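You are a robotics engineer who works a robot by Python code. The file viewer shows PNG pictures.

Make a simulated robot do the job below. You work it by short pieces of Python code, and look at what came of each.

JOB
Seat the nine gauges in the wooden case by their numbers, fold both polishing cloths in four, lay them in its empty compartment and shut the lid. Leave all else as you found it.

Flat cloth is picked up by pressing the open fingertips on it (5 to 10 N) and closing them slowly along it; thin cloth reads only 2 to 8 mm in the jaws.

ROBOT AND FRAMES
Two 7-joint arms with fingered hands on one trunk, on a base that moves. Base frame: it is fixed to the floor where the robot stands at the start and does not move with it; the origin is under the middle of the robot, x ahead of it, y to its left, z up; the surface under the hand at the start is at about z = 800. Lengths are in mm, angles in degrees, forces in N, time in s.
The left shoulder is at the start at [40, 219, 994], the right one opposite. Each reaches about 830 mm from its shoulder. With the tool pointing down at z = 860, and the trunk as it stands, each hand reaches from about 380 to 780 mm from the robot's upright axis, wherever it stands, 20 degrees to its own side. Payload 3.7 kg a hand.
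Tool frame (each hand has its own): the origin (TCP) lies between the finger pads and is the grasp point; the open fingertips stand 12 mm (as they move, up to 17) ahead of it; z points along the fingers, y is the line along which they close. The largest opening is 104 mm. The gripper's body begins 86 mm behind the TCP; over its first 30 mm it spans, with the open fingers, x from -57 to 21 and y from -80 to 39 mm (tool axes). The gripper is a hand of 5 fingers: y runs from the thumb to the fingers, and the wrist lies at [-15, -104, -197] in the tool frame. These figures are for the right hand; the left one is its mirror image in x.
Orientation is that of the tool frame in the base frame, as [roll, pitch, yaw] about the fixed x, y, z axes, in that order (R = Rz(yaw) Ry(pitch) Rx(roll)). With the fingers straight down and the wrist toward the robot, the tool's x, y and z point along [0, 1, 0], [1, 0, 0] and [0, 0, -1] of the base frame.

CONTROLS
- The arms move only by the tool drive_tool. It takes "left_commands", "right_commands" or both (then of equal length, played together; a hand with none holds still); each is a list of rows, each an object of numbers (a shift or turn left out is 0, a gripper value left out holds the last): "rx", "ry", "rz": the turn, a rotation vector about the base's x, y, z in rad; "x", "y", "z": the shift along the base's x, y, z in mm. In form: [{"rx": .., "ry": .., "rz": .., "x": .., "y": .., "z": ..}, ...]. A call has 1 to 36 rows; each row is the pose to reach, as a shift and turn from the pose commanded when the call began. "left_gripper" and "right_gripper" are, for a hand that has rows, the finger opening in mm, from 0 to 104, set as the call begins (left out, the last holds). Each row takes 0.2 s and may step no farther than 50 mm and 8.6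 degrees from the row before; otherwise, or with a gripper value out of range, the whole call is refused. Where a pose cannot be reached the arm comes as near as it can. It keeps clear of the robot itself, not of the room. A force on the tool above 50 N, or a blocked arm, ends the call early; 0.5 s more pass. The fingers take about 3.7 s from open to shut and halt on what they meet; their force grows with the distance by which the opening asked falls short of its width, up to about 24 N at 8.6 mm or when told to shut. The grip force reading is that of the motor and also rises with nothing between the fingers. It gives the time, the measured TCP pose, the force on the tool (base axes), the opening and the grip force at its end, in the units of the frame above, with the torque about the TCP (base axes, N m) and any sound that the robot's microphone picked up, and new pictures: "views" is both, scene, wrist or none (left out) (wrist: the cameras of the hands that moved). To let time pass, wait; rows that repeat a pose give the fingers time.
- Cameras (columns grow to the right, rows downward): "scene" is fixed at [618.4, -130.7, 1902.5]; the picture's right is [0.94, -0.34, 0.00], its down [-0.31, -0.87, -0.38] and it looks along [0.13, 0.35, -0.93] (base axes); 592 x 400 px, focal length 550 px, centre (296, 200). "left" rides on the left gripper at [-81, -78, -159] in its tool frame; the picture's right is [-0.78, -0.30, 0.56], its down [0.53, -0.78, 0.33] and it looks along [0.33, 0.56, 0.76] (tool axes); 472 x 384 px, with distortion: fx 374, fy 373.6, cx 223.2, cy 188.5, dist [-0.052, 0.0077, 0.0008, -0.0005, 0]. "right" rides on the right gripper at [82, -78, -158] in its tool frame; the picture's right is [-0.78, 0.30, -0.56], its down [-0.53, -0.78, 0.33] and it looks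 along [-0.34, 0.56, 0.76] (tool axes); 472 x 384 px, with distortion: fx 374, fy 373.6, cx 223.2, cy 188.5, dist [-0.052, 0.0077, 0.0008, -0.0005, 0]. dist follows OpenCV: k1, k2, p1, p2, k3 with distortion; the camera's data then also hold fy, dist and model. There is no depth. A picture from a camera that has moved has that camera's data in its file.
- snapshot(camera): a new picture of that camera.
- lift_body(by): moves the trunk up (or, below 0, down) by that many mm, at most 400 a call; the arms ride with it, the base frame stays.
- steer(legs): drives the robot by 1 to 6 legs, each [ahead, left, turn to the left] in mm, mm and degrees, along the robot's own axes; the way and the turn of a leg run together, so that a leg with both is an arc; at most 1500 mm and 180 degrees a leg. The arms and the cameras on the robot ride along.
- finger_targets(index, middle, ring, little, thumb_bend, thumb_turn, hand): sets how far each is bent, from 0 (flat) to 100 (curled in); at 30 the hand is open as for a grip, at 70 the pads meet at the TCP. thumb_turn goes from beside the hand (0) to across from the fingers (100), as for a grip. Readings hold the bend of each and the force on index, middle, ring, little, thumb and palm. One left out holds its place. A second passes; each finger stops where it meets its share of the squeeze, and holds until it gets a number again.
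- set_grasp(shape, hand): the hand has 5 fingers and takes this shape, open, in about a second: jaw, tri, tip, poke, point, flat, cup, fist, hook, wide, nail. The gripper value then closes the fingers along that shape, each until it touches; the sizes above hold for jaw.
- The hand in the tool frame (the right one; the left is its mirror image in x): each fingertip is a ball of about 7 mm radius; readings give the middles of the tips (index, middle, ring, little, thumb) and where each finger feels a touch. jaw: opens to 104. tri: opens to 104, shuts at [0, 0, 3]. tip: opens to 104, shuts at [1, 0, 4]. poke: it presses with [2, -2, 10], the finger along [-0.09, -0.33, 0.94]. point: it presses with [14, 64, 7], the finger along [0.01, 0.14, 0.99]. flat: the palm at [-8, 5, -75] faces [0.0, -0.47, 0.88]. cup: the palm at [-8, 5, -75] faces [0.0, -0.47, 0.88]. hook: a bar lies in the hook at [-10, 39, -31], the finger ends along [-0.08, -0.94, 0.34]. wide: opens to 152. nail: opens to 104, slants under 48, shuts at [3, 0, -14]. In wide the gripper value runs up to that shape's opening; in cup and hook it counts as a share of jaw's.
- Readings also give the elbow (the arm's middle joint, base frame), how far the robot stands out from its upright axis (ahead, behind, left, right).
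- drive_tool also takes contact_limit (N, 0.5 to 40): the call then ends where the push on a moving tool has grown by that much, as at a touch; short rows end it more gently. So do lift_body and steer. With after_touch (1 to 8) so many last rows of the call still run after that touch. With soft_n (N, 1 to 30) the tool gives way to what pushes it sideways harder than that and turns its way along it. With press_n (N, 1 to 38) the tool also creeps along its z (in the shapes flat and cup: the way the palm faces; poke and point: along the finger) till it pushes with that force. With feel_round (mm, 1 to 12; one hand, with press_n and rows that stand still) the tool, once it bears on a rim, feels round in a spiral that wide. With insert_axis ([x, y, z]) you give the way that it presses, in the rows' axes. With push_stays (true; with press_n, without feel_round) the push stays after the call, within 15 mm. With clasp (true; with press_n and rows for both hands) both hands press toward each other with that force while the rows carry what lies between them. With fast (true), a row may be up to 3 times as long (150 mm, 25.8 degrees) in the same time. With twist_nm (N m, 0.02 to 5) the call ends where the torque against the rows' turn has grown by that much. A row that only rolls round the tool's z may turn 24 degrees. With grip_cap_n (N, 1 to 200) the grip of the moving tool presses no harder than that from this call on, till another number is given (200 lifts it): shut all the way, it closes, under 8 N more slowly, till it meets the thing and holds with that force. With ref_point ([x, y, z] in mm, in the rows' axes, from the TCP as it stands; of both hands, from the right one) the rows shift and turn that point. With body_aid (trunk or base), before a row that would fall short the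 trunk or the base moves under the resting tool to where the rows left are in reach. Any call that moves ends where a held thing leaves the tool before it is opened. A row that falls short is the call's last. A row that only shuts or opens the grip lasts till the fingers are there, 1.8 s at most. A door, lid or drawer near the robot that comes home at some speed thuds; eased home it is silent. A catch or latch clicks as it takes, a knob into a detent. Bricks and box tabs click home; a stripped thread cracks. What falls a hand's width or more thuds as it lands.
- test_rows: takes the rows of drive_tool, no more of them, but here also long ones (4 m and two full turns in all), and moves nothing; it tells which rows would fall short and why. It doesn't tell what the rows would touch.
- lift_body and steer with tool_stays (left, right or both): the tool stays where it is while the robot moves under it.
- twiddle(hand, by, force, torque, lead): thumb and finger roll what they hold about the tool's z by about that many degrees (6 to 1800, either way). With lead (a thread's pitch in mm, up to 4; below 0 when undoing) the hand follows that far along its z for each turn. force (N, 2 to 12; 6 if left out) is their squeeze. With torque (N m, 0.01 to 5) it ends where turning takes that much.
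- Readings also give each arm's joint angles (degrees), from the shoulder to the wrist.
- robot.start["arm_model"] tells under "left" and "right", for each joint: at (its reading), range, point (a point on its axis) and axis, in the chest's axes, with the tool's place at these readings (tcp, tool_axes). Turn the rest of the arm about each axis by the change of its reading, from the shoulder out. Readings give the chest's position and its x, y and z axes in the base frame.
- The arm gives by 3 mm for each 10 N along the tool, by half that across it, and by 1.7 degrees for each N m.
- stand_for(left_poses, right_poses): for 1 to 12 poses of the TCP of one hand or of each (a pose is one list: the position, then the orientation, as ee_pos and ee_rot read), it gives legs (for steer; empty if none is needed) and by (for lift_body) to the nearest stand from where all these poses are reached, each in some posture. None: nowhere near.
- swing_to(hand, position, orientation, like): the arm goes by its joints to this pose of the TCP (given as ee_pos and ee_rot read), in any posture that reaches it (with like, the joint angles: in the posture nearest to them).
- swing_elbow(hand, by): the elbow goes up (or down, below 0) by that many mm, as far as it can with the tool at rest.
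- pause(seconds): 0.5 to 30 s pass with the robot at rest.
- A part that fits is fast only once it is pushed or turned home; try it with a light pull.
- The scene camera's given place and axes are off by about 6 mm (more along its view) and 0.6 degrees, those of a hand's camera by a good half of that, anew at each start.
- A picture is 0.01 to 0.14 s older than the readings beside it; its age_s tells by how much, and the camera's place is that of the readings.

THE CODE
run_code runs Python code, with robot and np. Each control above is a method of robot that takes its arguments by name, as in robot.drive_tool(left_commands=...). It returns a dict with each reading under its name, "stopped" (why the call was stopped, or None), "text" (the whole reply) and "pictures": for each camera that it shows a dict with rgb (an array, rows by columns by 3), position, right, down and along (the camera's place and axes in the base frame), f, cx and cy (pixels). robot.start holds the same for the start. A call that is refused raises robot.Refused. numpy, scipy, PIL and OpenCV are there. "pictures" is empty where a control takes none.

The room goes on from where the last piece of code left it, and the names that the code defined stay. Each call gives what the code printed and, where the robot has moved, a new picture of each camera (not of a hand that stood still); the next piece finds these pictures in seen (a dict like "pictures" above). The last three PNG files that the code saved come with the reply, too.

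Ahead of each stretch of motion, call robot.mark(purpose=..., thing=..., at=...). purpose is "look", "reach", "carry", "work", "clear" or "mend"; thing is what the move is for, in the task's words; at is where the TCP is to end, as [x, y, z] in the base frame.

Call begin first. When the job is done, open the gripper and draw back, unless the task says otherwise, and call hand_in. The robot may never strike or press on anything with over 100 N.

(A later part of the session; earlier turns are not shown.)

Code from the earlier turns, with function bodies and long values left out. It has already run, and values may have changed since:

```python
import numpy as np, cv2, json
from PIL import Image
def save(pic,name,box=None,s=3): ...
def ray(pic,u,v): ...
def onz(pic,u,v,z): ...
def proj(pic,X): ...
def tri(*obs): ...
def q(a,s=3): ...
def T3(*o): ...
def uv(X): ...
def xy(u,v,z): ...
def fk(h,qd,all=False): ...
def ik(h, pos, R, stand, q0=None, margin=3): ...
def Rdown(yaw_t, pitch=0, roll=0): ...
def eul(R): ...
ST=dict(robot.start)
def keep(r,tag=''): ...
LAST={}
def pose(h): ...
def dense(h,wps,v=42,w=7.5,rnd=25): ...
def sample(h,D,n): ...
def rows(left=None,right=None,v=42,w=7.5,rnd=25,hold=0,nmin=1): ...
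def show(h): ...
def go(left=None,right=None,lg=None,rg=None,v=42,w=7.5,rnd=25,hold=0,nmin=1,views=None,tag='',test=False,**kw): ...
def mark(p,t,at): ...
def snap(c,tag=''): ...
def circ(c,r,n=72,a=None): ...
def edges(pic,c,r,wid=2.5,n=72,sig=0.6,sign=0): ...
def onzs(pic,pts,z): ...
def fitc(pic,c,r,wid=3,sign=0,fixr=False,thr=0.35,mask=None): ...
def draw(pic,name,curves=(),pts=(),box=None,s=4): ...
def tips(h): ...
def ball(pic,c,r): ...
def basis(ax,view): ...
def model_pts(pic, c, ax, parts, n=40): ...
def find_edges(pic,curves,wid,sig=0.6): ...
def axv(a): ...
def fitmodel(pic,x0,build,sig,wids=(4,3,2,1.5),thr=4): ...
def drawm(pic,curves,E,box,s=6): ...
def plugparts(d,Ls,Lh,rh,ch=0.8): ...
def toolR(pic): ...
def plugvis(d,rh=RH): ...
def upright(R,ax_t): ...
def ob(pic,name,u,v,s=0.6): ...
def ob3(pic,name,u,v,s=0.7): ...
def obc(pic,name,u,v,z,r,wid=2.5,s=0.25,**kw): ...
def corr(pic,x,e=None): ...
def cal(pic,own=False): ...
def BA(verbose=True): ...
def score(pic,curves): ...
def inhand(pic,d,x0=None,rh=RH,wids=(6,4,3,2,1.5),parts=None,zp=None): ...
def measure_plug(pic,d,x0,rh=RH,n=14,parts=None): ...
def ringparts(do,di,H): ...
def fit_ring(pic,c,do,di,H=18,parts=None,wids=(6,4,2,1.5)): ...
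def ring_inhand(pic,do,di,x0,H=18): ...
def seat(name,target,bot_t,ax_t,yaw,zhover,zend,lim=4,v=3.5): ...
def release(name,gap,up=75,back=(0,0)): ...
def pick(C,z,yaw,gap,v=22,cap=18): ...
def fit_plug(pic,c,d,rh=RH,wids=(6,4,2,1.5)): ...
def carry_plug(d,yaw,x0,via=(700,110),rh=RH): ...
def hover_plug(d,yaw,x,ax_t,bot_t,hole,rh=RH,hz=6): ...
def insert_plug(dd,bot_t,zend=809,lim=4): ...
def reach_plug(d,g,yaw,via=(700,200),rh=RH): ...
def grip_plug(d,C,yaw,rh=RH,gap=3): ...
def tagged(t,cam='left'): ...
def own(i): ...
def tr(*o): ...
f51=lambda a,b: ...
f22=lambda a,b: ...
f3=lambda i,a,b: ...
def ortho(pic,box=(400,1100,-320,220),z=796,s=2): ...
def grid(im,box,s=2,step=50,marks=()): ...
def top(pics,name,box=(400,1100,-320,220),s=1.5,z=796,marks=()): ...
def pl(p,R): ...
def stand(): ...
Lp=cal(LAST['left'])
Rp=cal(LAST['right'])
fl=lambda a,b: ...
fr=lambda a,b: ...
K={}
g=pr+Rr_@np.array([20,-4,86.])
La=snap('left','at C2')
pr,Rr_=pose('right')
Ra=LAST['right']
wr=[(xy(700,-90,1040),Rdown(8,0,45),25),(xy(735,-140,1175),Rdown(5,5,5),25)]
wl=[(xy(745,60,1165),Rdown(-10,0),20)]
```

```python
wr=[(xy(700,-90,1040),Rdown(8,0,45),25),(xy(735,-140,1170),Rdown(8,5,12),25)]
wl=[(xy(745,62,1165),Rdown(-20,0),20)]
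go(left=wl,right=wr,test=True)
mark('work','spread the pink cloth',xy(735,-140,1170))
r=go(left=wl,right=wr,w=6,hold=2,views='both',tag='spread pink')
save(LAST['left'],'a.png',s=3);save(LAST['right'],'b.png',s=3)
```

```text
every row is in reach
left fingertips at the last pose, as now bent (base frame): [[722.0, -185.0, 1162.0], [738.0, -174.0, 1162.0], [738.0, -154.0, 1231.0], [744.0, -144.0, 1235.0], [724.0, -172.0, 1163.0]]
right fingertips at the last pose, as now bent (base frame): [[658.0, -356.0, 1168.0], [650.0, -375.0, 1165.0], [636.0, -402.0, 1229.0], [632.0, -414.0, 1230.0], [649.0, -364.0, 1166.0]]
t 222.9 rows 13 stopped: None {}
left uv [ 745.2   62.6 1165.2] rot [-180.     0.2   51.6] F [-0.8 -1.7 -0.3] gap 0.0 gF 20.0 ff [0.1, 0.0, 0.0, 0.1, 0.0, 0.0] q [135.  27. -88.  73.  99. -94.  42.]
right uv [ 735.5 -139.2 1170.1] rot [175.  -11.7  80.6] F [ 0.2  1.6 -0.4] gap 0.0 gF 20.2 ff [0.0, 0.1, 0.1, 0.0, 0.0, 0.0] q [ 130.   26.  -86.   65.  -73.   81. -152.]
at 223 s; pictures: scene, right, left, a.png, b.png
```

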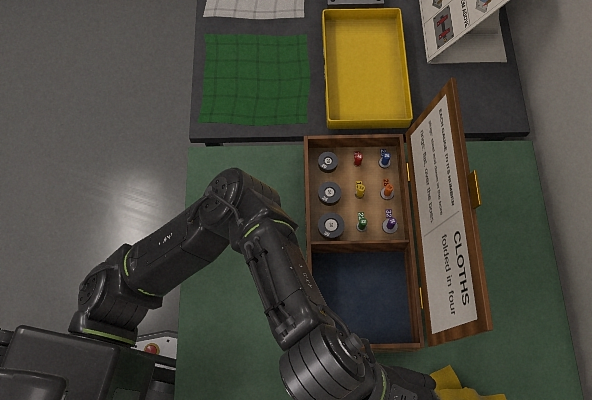

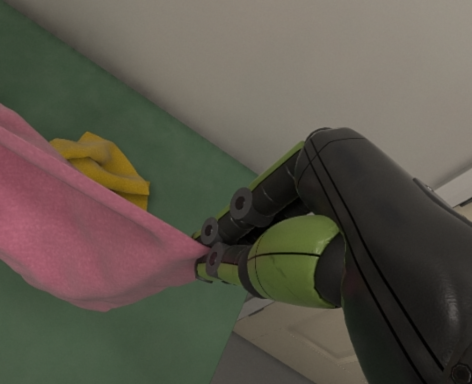

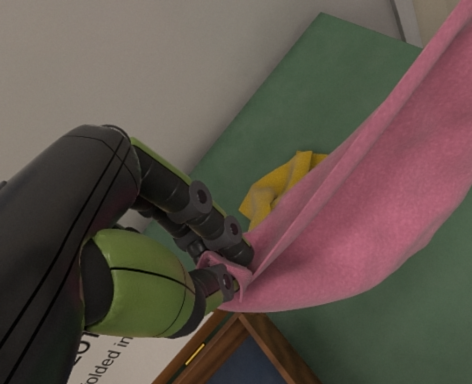

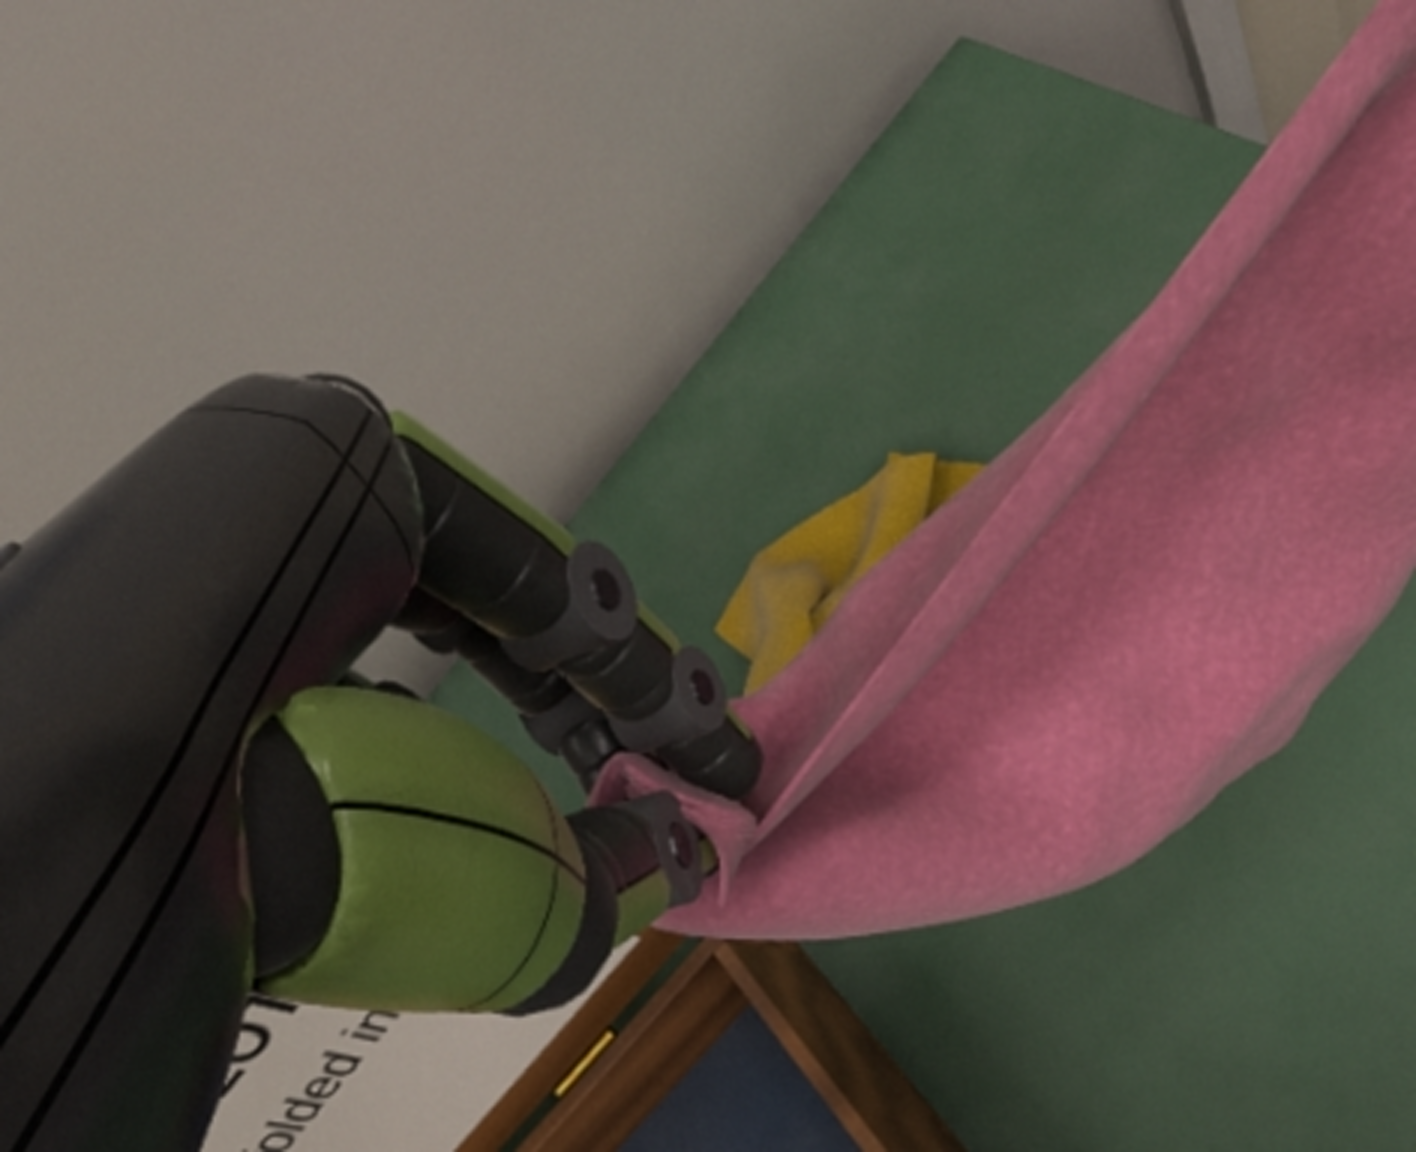

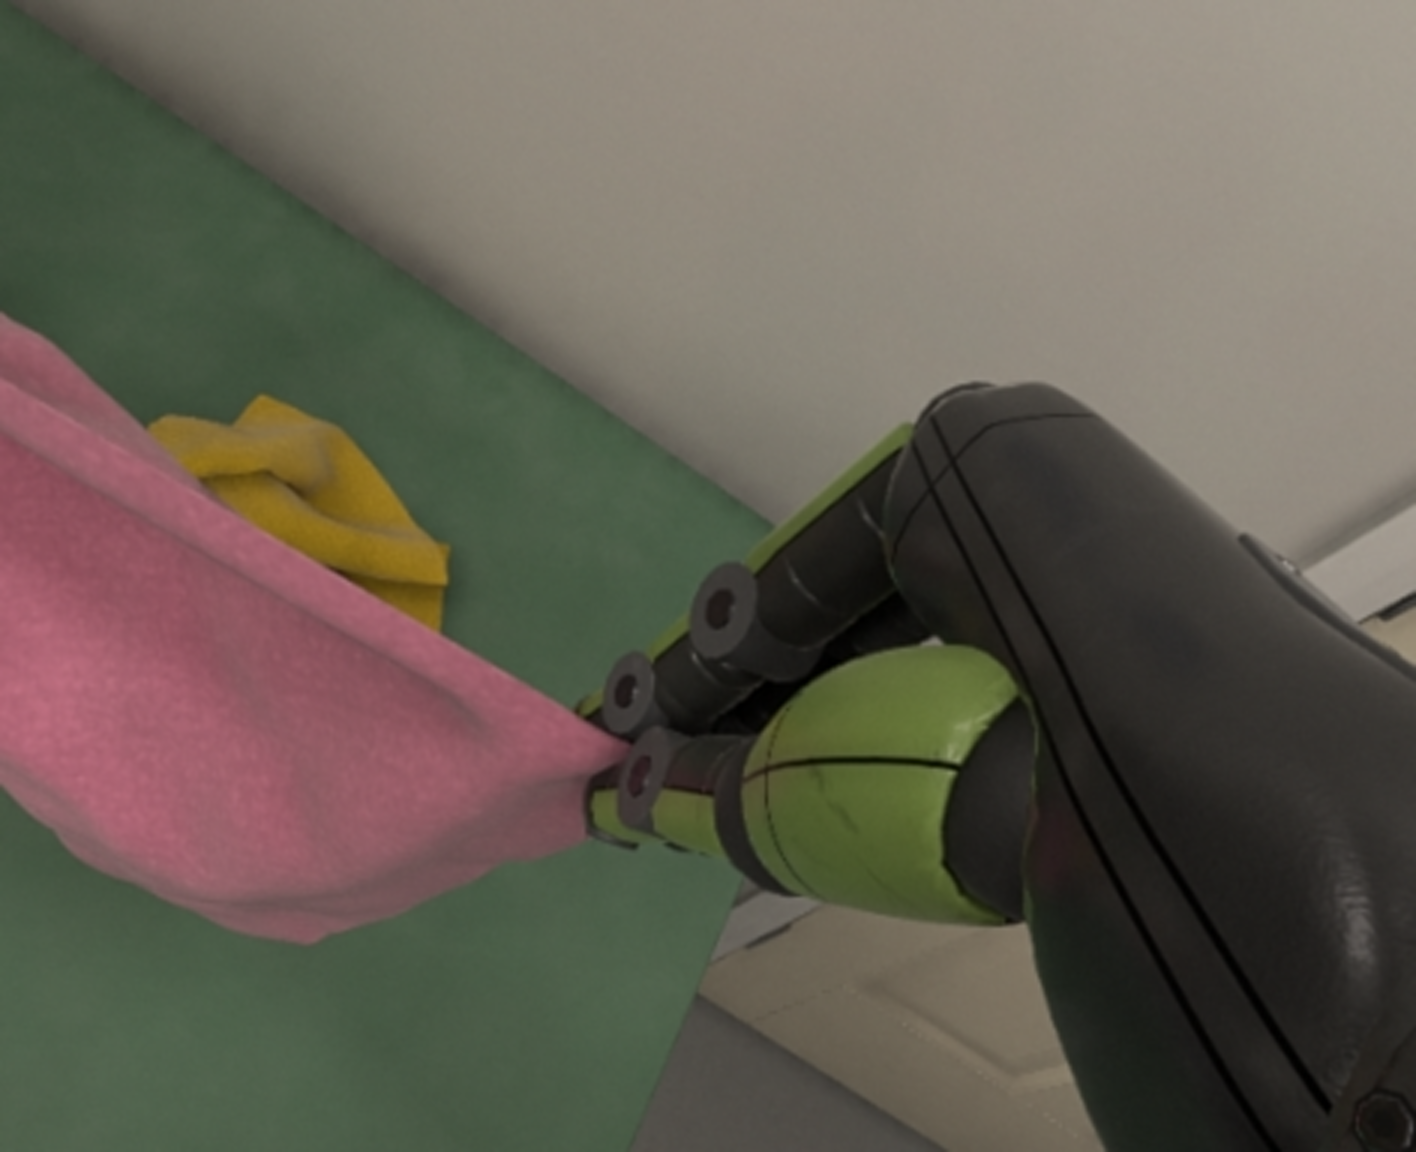

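```python
mark('clear','pink polishing cloth, bunched corner',xy(720,40,1000))
wl=[(xy(742,30,1090),Rdown(-12,0,-30),25),(xy(738,-40,1020),Rdown(-5,0,-60),25)]
go(left=wl,test=True)
r=go(left=wl,w=7)
p,R=pose('left')
go(left=[(p,None)],lg=40)
r=go(left=[(xy(715,60,1015),Rdown(-5,0,-60),22)],hold=4,views='wrist',tag='regrip look');snap('right','regrip look')
save(LAST['left'],'a.png',s=3);save(LAST['right'],'b.png',(0,150,300,384),s=4)
```

```text
every row is in reach
left fingertips at the last pose, as now bent (base frame): [[686.0, -279.0, 1026.0], [695.0, -273.0, 1010.0], [710.0, -206.0, 1032.0], [713.0, -197.0, 1023.0], [682.0, -270.0, 1017.0]]
t 226.1 rows 10 stopped: None {}
left uv [ 737.9  -39.  1019.7] rot [-179.8   59.9   66.5] F [ 0.8  1.1 -1.2] gap 0.0 gF 19.7 ff [0.0, 0.0, 0.1, 0.0, 0.0, 0.0] q [107.  48. -89. 115.  66. -41. 115.]
t 228.1 rows 1 stopped: None {}
left uv [ 737.2  -40.  1019.8] rot [-179.6   59.8   66.8] F [ 0.7  0.9 -1.2] gap 41.2 gF 0.1 ff [0.0, 0.0, 0.1, 0.0, 0.0, 0.1] q [108.  48. -89. 115.  66. -41. 115.]
t 230.3 rows 10 stopped: None {}
left uv [ 715.7   60.3 1015.9] rot [179.4  60.   66. ] F [ 0.6  0.8 -0.9] gap 41.2 gF 0.1 ff [0.0, 0.0, 0.1, 0.1, 0.0, 0.0] q [109.  68. -90. 124.  80. -38. 100.]
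at 231 s; pictures: scene, left, a.png, b.png
```

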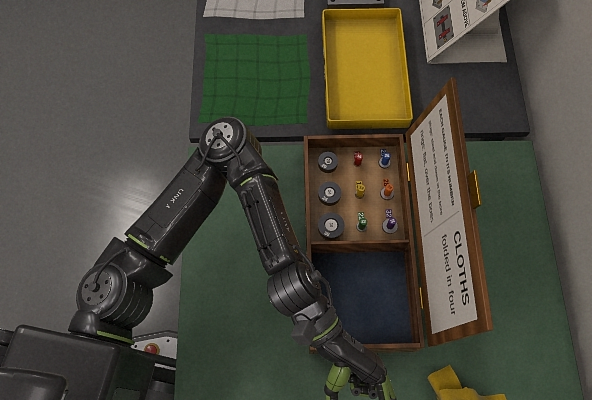

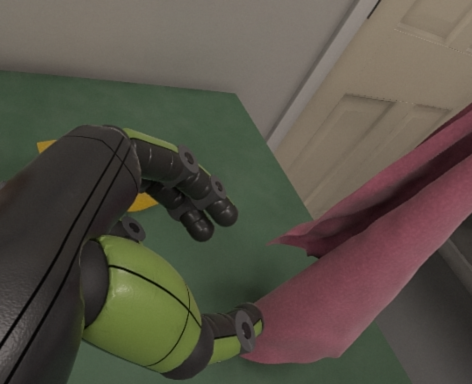

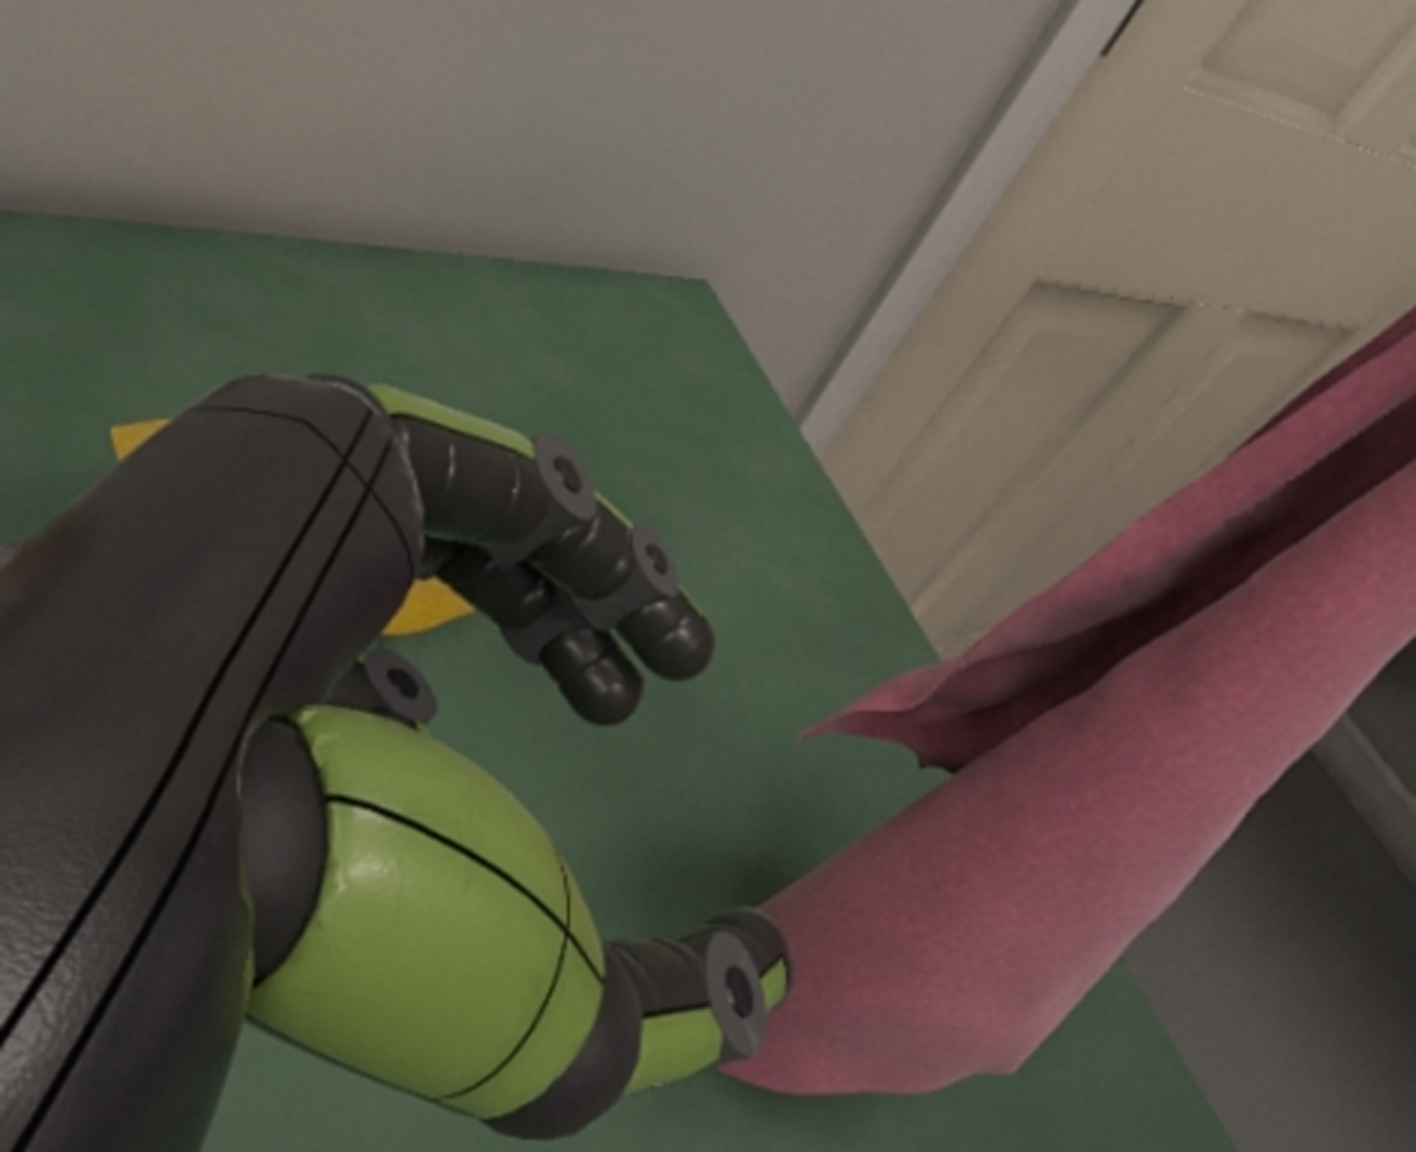

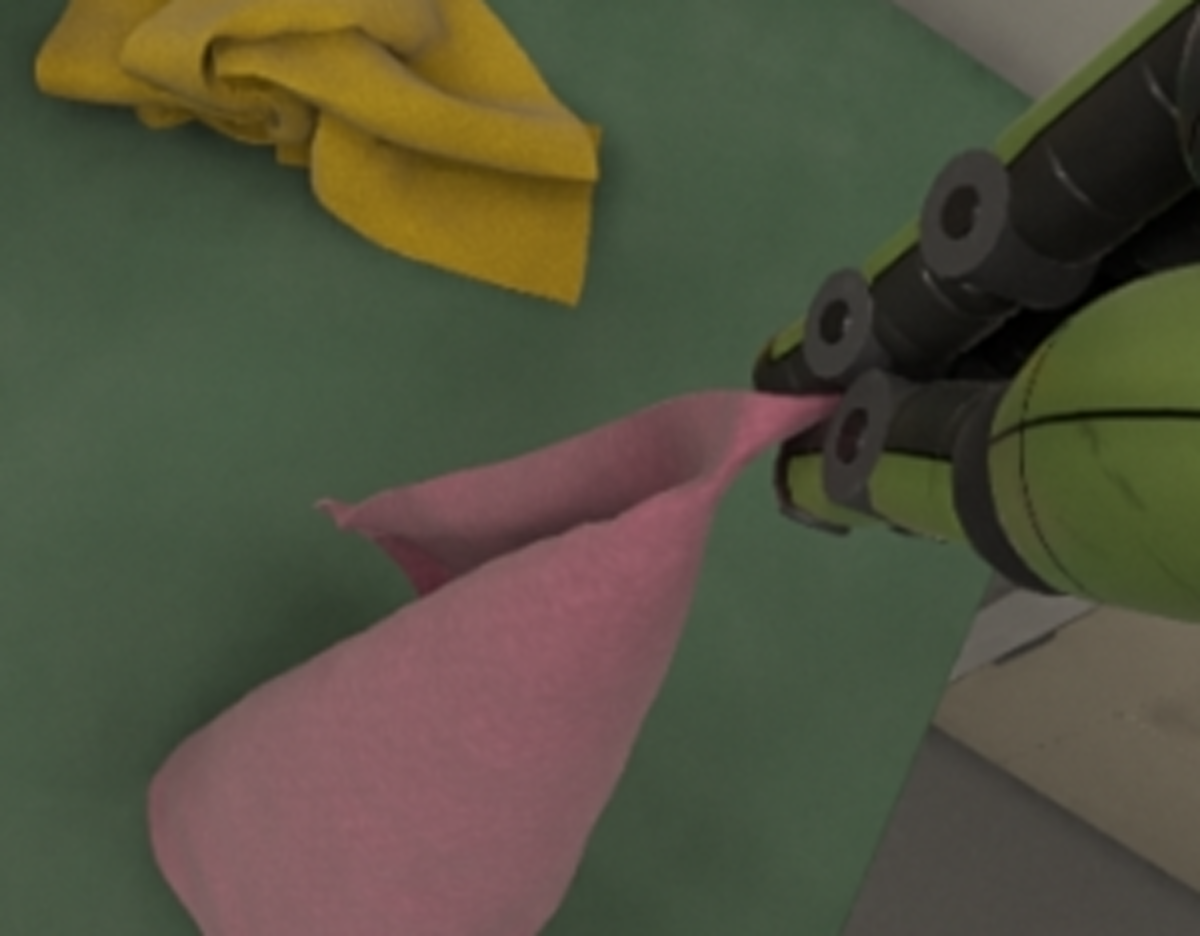

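```python
snap('left','regrip look2');snap('right','regrip look2')
Lp=cal(LAST['left']);Rp=cal(LAST['right'])
Image.fromarray(np.hstack([draw(Lp,None,box=(250,170,390,290),s=7),draw(Rp,None,box=(65,230,185,350),s=7)])).save('a.png')
X,e=tri((Lp,q(798),q(740)),(Rp,q(318,4),150+q(505,4)));p,R=pose('left');print(uv(X),e,R.T@(X-p),np.linalg.norm(X-pose('right')[0]))
```

```text
[769.6 -58.  917. ] [0.5, 0.5] [ 29.4  63.5 147.6] 267.4496179363289
at 231 s; pictures: a.png
```

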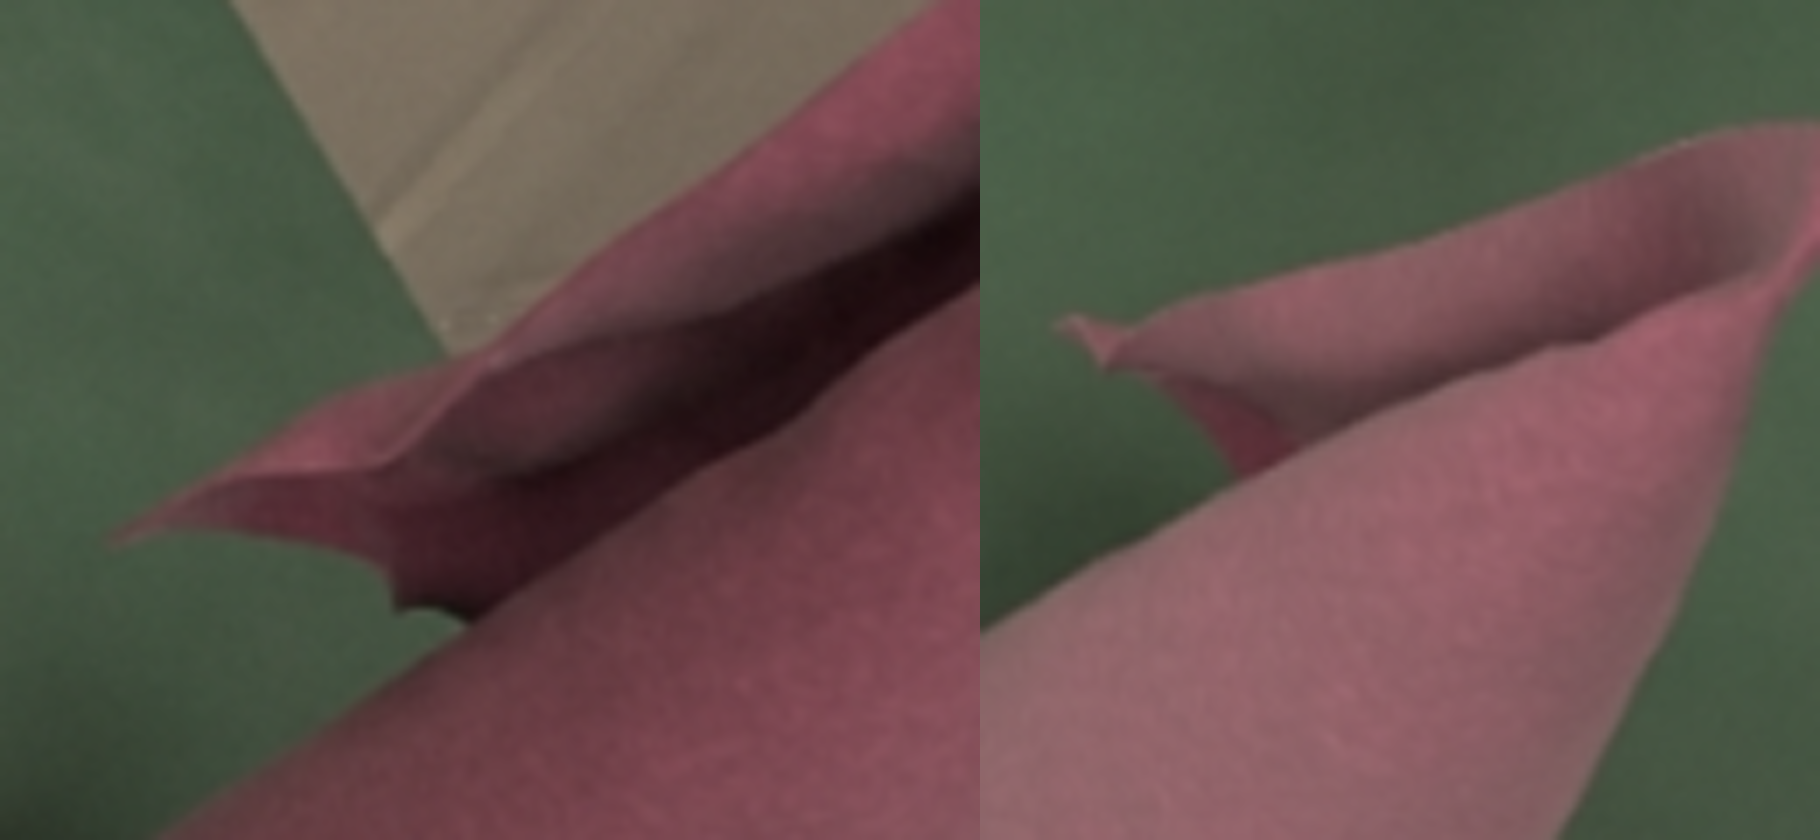

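```python
fl=lambda a,b:(Lp,250+q(a,7),170+q(b,7));fr=lambda a,b:(Rp,65+q(a,7),230+q(b,7))
for n,a,b in [('tip',(108,545),(72,326)),('k1',(220,485),(97,315)),('knee',(385,468),(125,362)),('k3',(500,360),(190,308)),('bot',(398,605),(260,470)),('bot2',(350,555),(215,420))]:
    X,e=tri(fl(*a),fr(*b));K[n]=X;print(n,uv(X),e,'in left tool',R.T@(X-p))
def match(pa,pt,pb,curve):
    # the point of a polyline in picture b that lies on the ray of pt in picture a
    c=np.array(curve,float);cs=np.vstack([np.linspace(c[i],c[i+1],30) for i in range(len(c)-1)])
    res=[tri((pa,*pt),(pb,*k)) for k in cs];i=int(np.argmin([r_[1][0] for r_ in res]));return res[i]
cv=[fr(a,b)[1:] for a,b in [(72,326),(97,315),(125,362),(150,335),(190,308),(300,280),(450,238),(600,190),(750,130)]]
for a in [(220,485),(385,468),(500,360),(700,195),(900,30)]:
    X,e=match(Lp,fl(*a)[1:],Rp,cv);print(a,uv(X),e,R.T@(X-p))
cv=[fr(a,b)[1:] for a,b in [(72,326),(125,368),(170,375),(215,420),(260,470)]]
for a in [(200,528),(300,543),(385,570),(398,605)]:
    X,e=match(Lp,fl(*a)[1:],Rp,cv);print('bot',a,uv(X),e,R.T@(X-p))
```

```text
tip [766.8 -54.6 919.2] [0.1, 0.1] in left tool [ 29.   60.5 143.8]
k1 [763.4 -58.8 938.8] [0.4, 0.4] in left tool [  9.8  57.6 137.9]
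knee [753.9 -67.9 956.2] [0.9, 0.9] in left tool [-10.3  48.9 137.7]
k3 [756.6 -72.6 976.6] [2.3, 2.3] in left tool [-30.2  52.2 131.4]
bot [755.1 -91.8 925. ] [6.4, 6.4] in left tool [  4.9  52.  173.9]
bot2 [758.4 -82.  930.7] [4.1, 4.1] in left tool [  5.   54.5 162.3]
(220, 485) [762.8 -58.3 939.3] [0.0, 0.0] [  9.6  56.8 137.2]
(385, 468) [753.9 -67.9 956.2] [0.9, 0.9] [-10.3  48.9 137.7]
(500, 360) [753.3 -70.4 977.9] [0.0, 0.0] [-30.3  48.7 129.1]
(700, 195) [ 754.   -79.3 1007.1] [0.1, 0.1] [-60.   50.3 122.1]
(900, 30) [ 755.9  -90.2 1032.4] [0.1, 0.1] [-87.3  53.2 118.7]
bot (200, 528) [763.5 -63.6 926.7] [0.0, 0.0] [ 17.9  58.  148. ]
bot (300, 543) [764.8 -90.6 914.3] [0.3, 0.3] [ 15.2  61.6 177.4]
bot (385, 570) [757.4 -91.6 925.6] [4.0, 4.0] [  4.6  54.3 173.2]
bot (398, 605) [755.1 -91.8 925. ] [6.4, 6.4] [  4.9  52.  173.9]
at 231 s; pictures: none, as the robot has not moved
```

```python
p,R=pose('left');g=p+R@np.array([3,55,151.])
mark('reach','pink polishing cloth, corner',g)
wl=[(p+R@np.array([3,55,95.]),None,30),(g,None,14)]
go(left=wl,test=True)
r=go(left=wl,lg=32,views='wrist',tag='at A2');La=LAST['left'];Ra=snap('right','at A2')
Image.fromarray(np.hstack([draw(La,None,box=(130,150,350,370),s=4),draw(Ra,None,box=(0,164,220,384),s=4)])).save('a.png')
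```

```text
every row is in reach
left fingertips at the last pose, as now bent (base frame): [[718.0, -329.0, 943.0], [723.0, -321.0, 928.0], [715.0, -252.0, 944.0], [718.0, -242.0, 937.0], [670.0, -302.0, 936.0]]
t 233.4 rows 9 stopped: None {}
left uv [759.3 -74.4 937.4] rot [179.6  60.2  65.9] F [ 0.6  0.9 -1.2] gap 33.3 gF 0.0 ff [0.1, 0.1, 0.0, 0.1, 0.1, 0.1] q [ 94.  42. -90. 111.  48. -37. 122.]
at 234 s; pictures: scene, left, a.png
```

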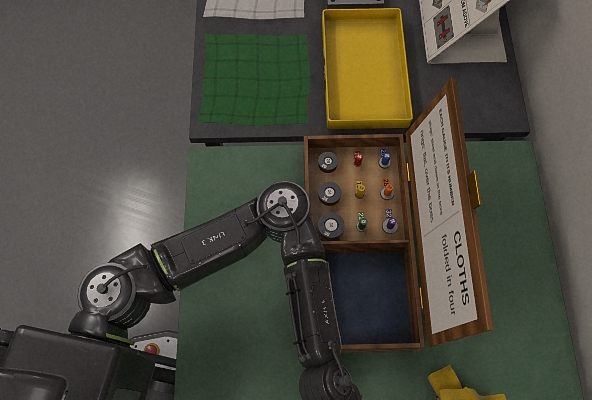

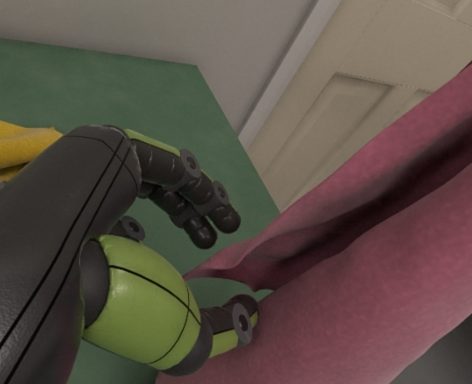

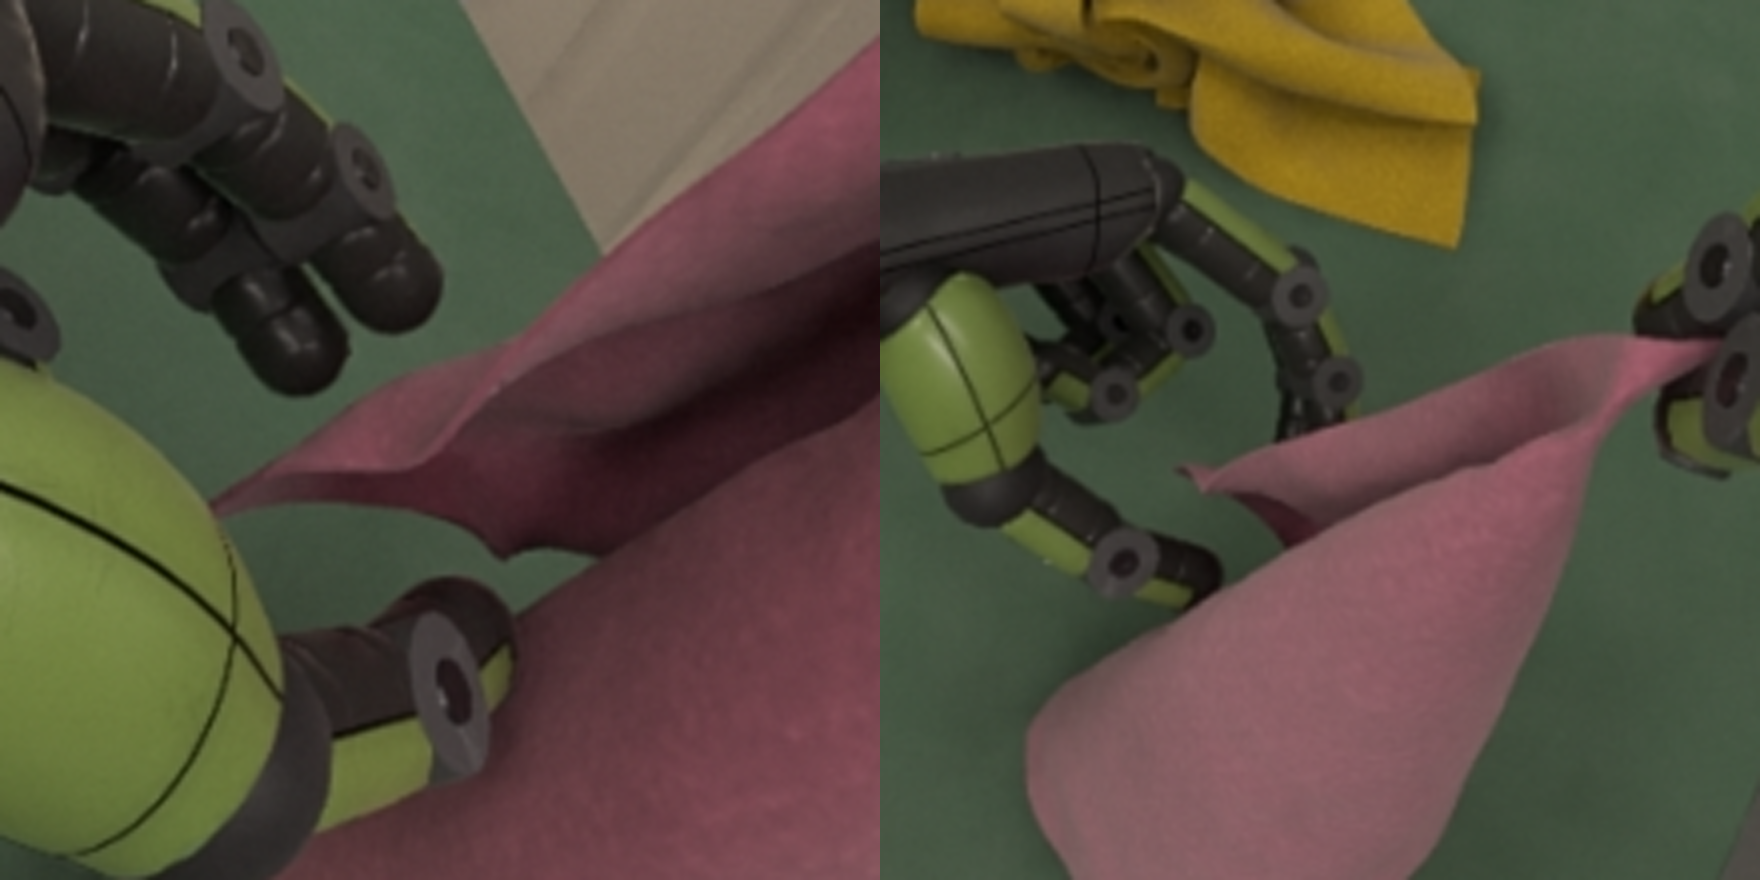

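```python
p,R=pose('left');mark('work','spread the pink cloth',xy(815,55,1110))
go(left=[(p,None)],lg=0,hold=3,grip_cap_n=20);print(ST['left_fingertips'])
wl=[(xy(780,5,1000),Rdown(-8,0,-35),22),(xy(815,55,1105),Rdown(-8,0,-5),22)]
wr=[(xy(775,-165,1135),Rdown(8,2,10),22),(xy(815,-185,1105),Rdown(8,0,5),22)]
c=rows(wl,wr,w=6)
pl_,pr_=pose('left')[0],pose('right')[0]
print([round(np.linalg.norm(pl_+[a['x'],a['y'],a['z']]-pr_-[b['x'],b['y'],b['z']])) for a,b in zip(c['left_commands'],c['right_commands'])])
go(left=wl,right=wr,w=6,test=True)
draw(snap('left','pinched A2'),'a.png',box=(130,150,350,370),s=4);
```

```text
t 237.2 rows 4 stopped: None {}
left uv [759.3 -74.1 937.5] rot [179.6  60.2  66. ] F [ 0.5  0.7 -1.3] gap 0.0 gF 19.9 ff [0.0, 0.1, 0.0, 0.0, 0.0, 0.1] q [ 94.  42. -90. 111.  48. -37. 122.]
[[-8.3, 0.1, 2.4], [9.7, 0.7, 3.8], [24.9, -6.9, -63.2], [35.7, -6.7, -70.3], [1.5, -7.8, 4.5]]
[237, 227, 220, 216, 216, 215, 213, 214, 218, 224, 234, 240]
every row is in reach
left fingertips at the last pose, as now bent (base frame): [[786.0, -214.0, 1103.0], [794.0, -198.0, 1100.0], [798.0, -176.0, 1168.0], [804.0, -165.0, 1172.0], [783.0, -202.0, 1101.0]]
right fingertips at the last pose, as now bent (base frame): [[719.0, -425.0, 1101.0], [711.0, -444.0, 1101.0], [703.0, -464.0, 1169.0], [700.0, -476.0, 1172.0], [710.0, -432.0, 1101.0]]
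at 237 s; pictures: scene, left, a.png
```

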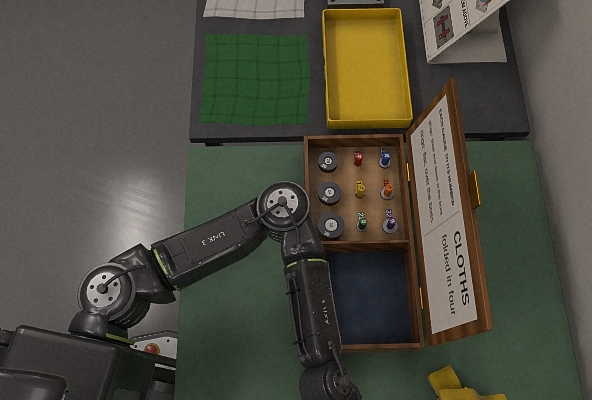

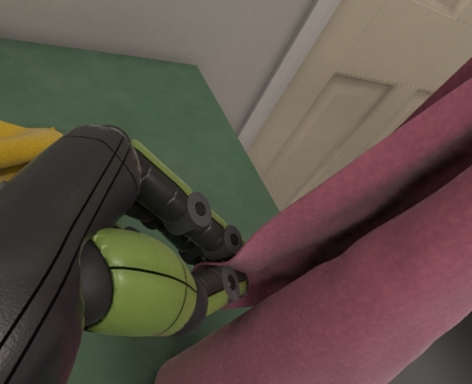

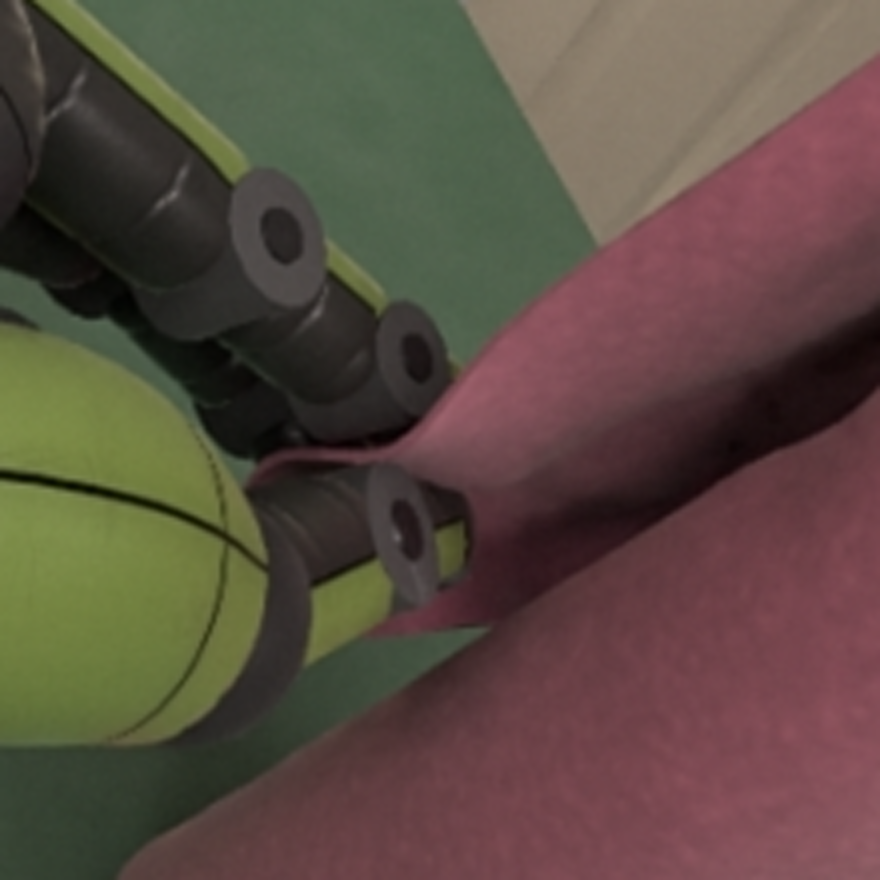

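```python
r=go(left=wl,right=wr,w=6,hold=3,views='both',tag='spread pink2')
save(LAST['left'],'a.png',s=2);save(LAST['right'],'b.png',s=2)
```

```text
t 241.0 rows 15 stopped: None {}
left uv [ 814.7   55.4 1105.1] rot [179.9   5.   63.6] F [-0.1  0.2 -0.5] gap 0.0 gF 19.8 ff [0.0, 0.0, 0.0, 0.0, 0.1, 0.1] q [130.  26. -96.  71.  94. -85.  52.]
right uv [ 815.  -185.3 1104.8] rot [180.   -4.8  79.6] F [-0.2 -0.1  0. ] gap 0.0 gF 20.2 ff [0.1, 0.1, 0.1, 0.0, 0.0, 0.0] q [ 122.   17.  -89.   44.  -77.   81. -169.]
at 241 s; pictures: scene, right, left, a.png, b.png
```

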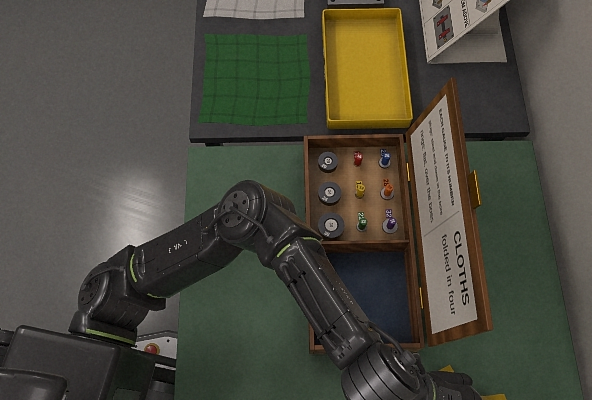

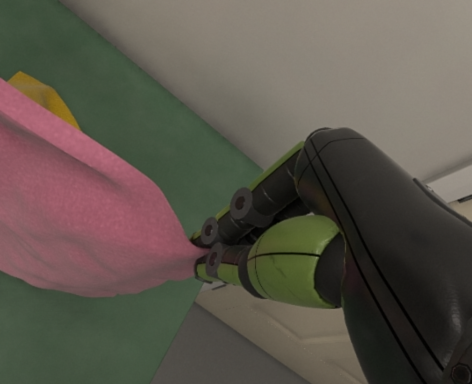

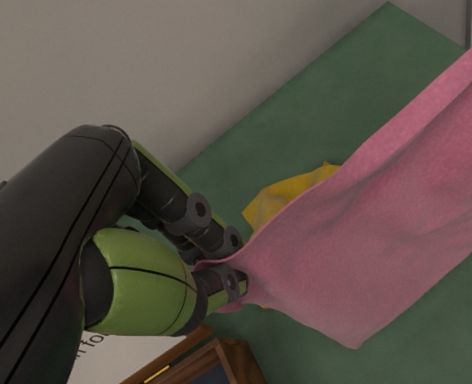

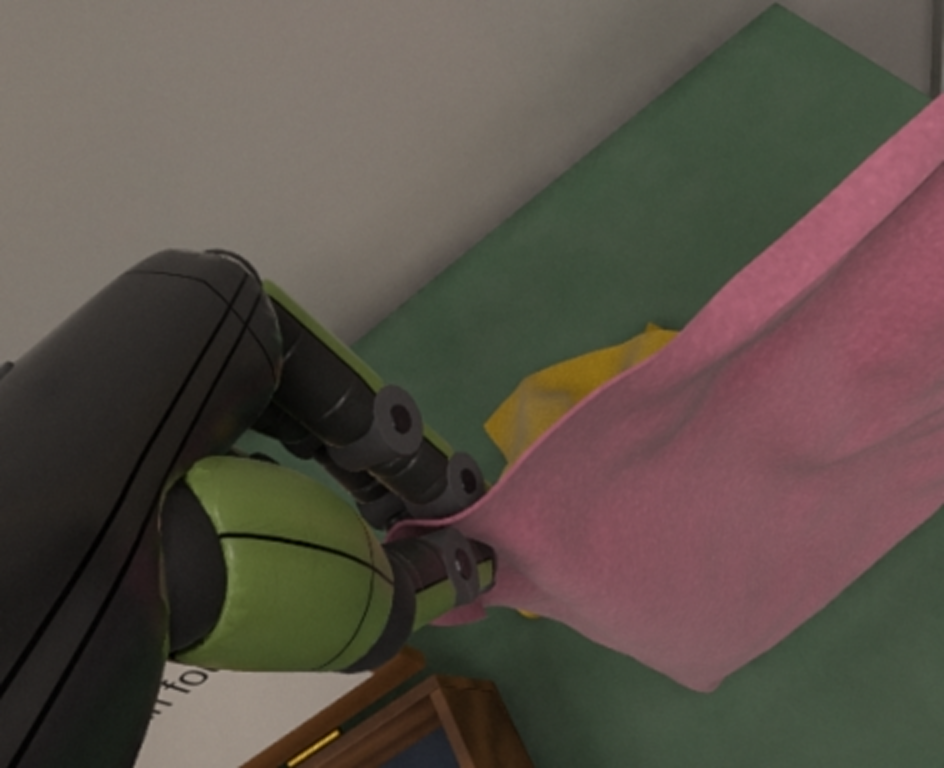

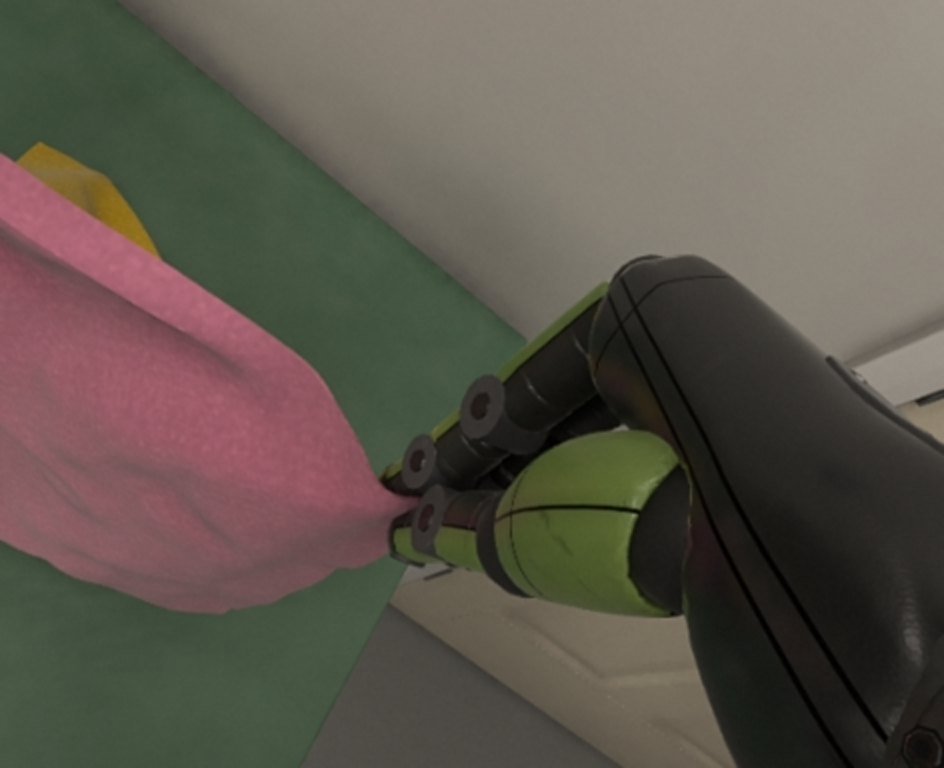

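```python
Lp=cal(LAST['left']);Rp=cal(LAST['right'])
for z in (835,870):
    print(z,'L',[uv(onz(Lp,q(a,2),q(b,2),z)) for a,b in [(710,692),(620,652),(550,612),(800,622),(940,510)]])
    print(z,'R',[uv(onz(Rp,q(a,2),q(b,2),z)) for a,b in [(220,612),(300,585),(100,585),(2,543)]])
top([Lp,Rp],'a.png',(680,1000,-300,180),1.7,z=835)
```

```text
835 L [array([785.6,  60.6, 835. ]), array([827.1,  91.1, 835. ]), array([868. , 115.4, 835. ]), array([790.5,   1.8, 835. ]), array([798.2, -86.9, 835. ])]
835 R [array([ 825.8, -185.4,  835. ]), array([ 863.8, -216.2,  835. ]), array([ 803.1, -124.3,  835. ]), array([793.7, -72.5, 835. ])]
870 L [array([781.2,  55.3, 870. ]), array([819.3,  83.4, 870. ]), array([856.9, 105.7, 870. ]), array([785.7,   1.3, 870. ]), array([792.8, -80.2, 870. ])]
870 R [array([ 817.8, -180.6,  870. ]), array([ 852.8, -208.9,  870. ]), array([ 796.9, -124.5,  870. ]), array([788.2, -76.8, 870. ])]
at 241 s; pictures: a.png
```

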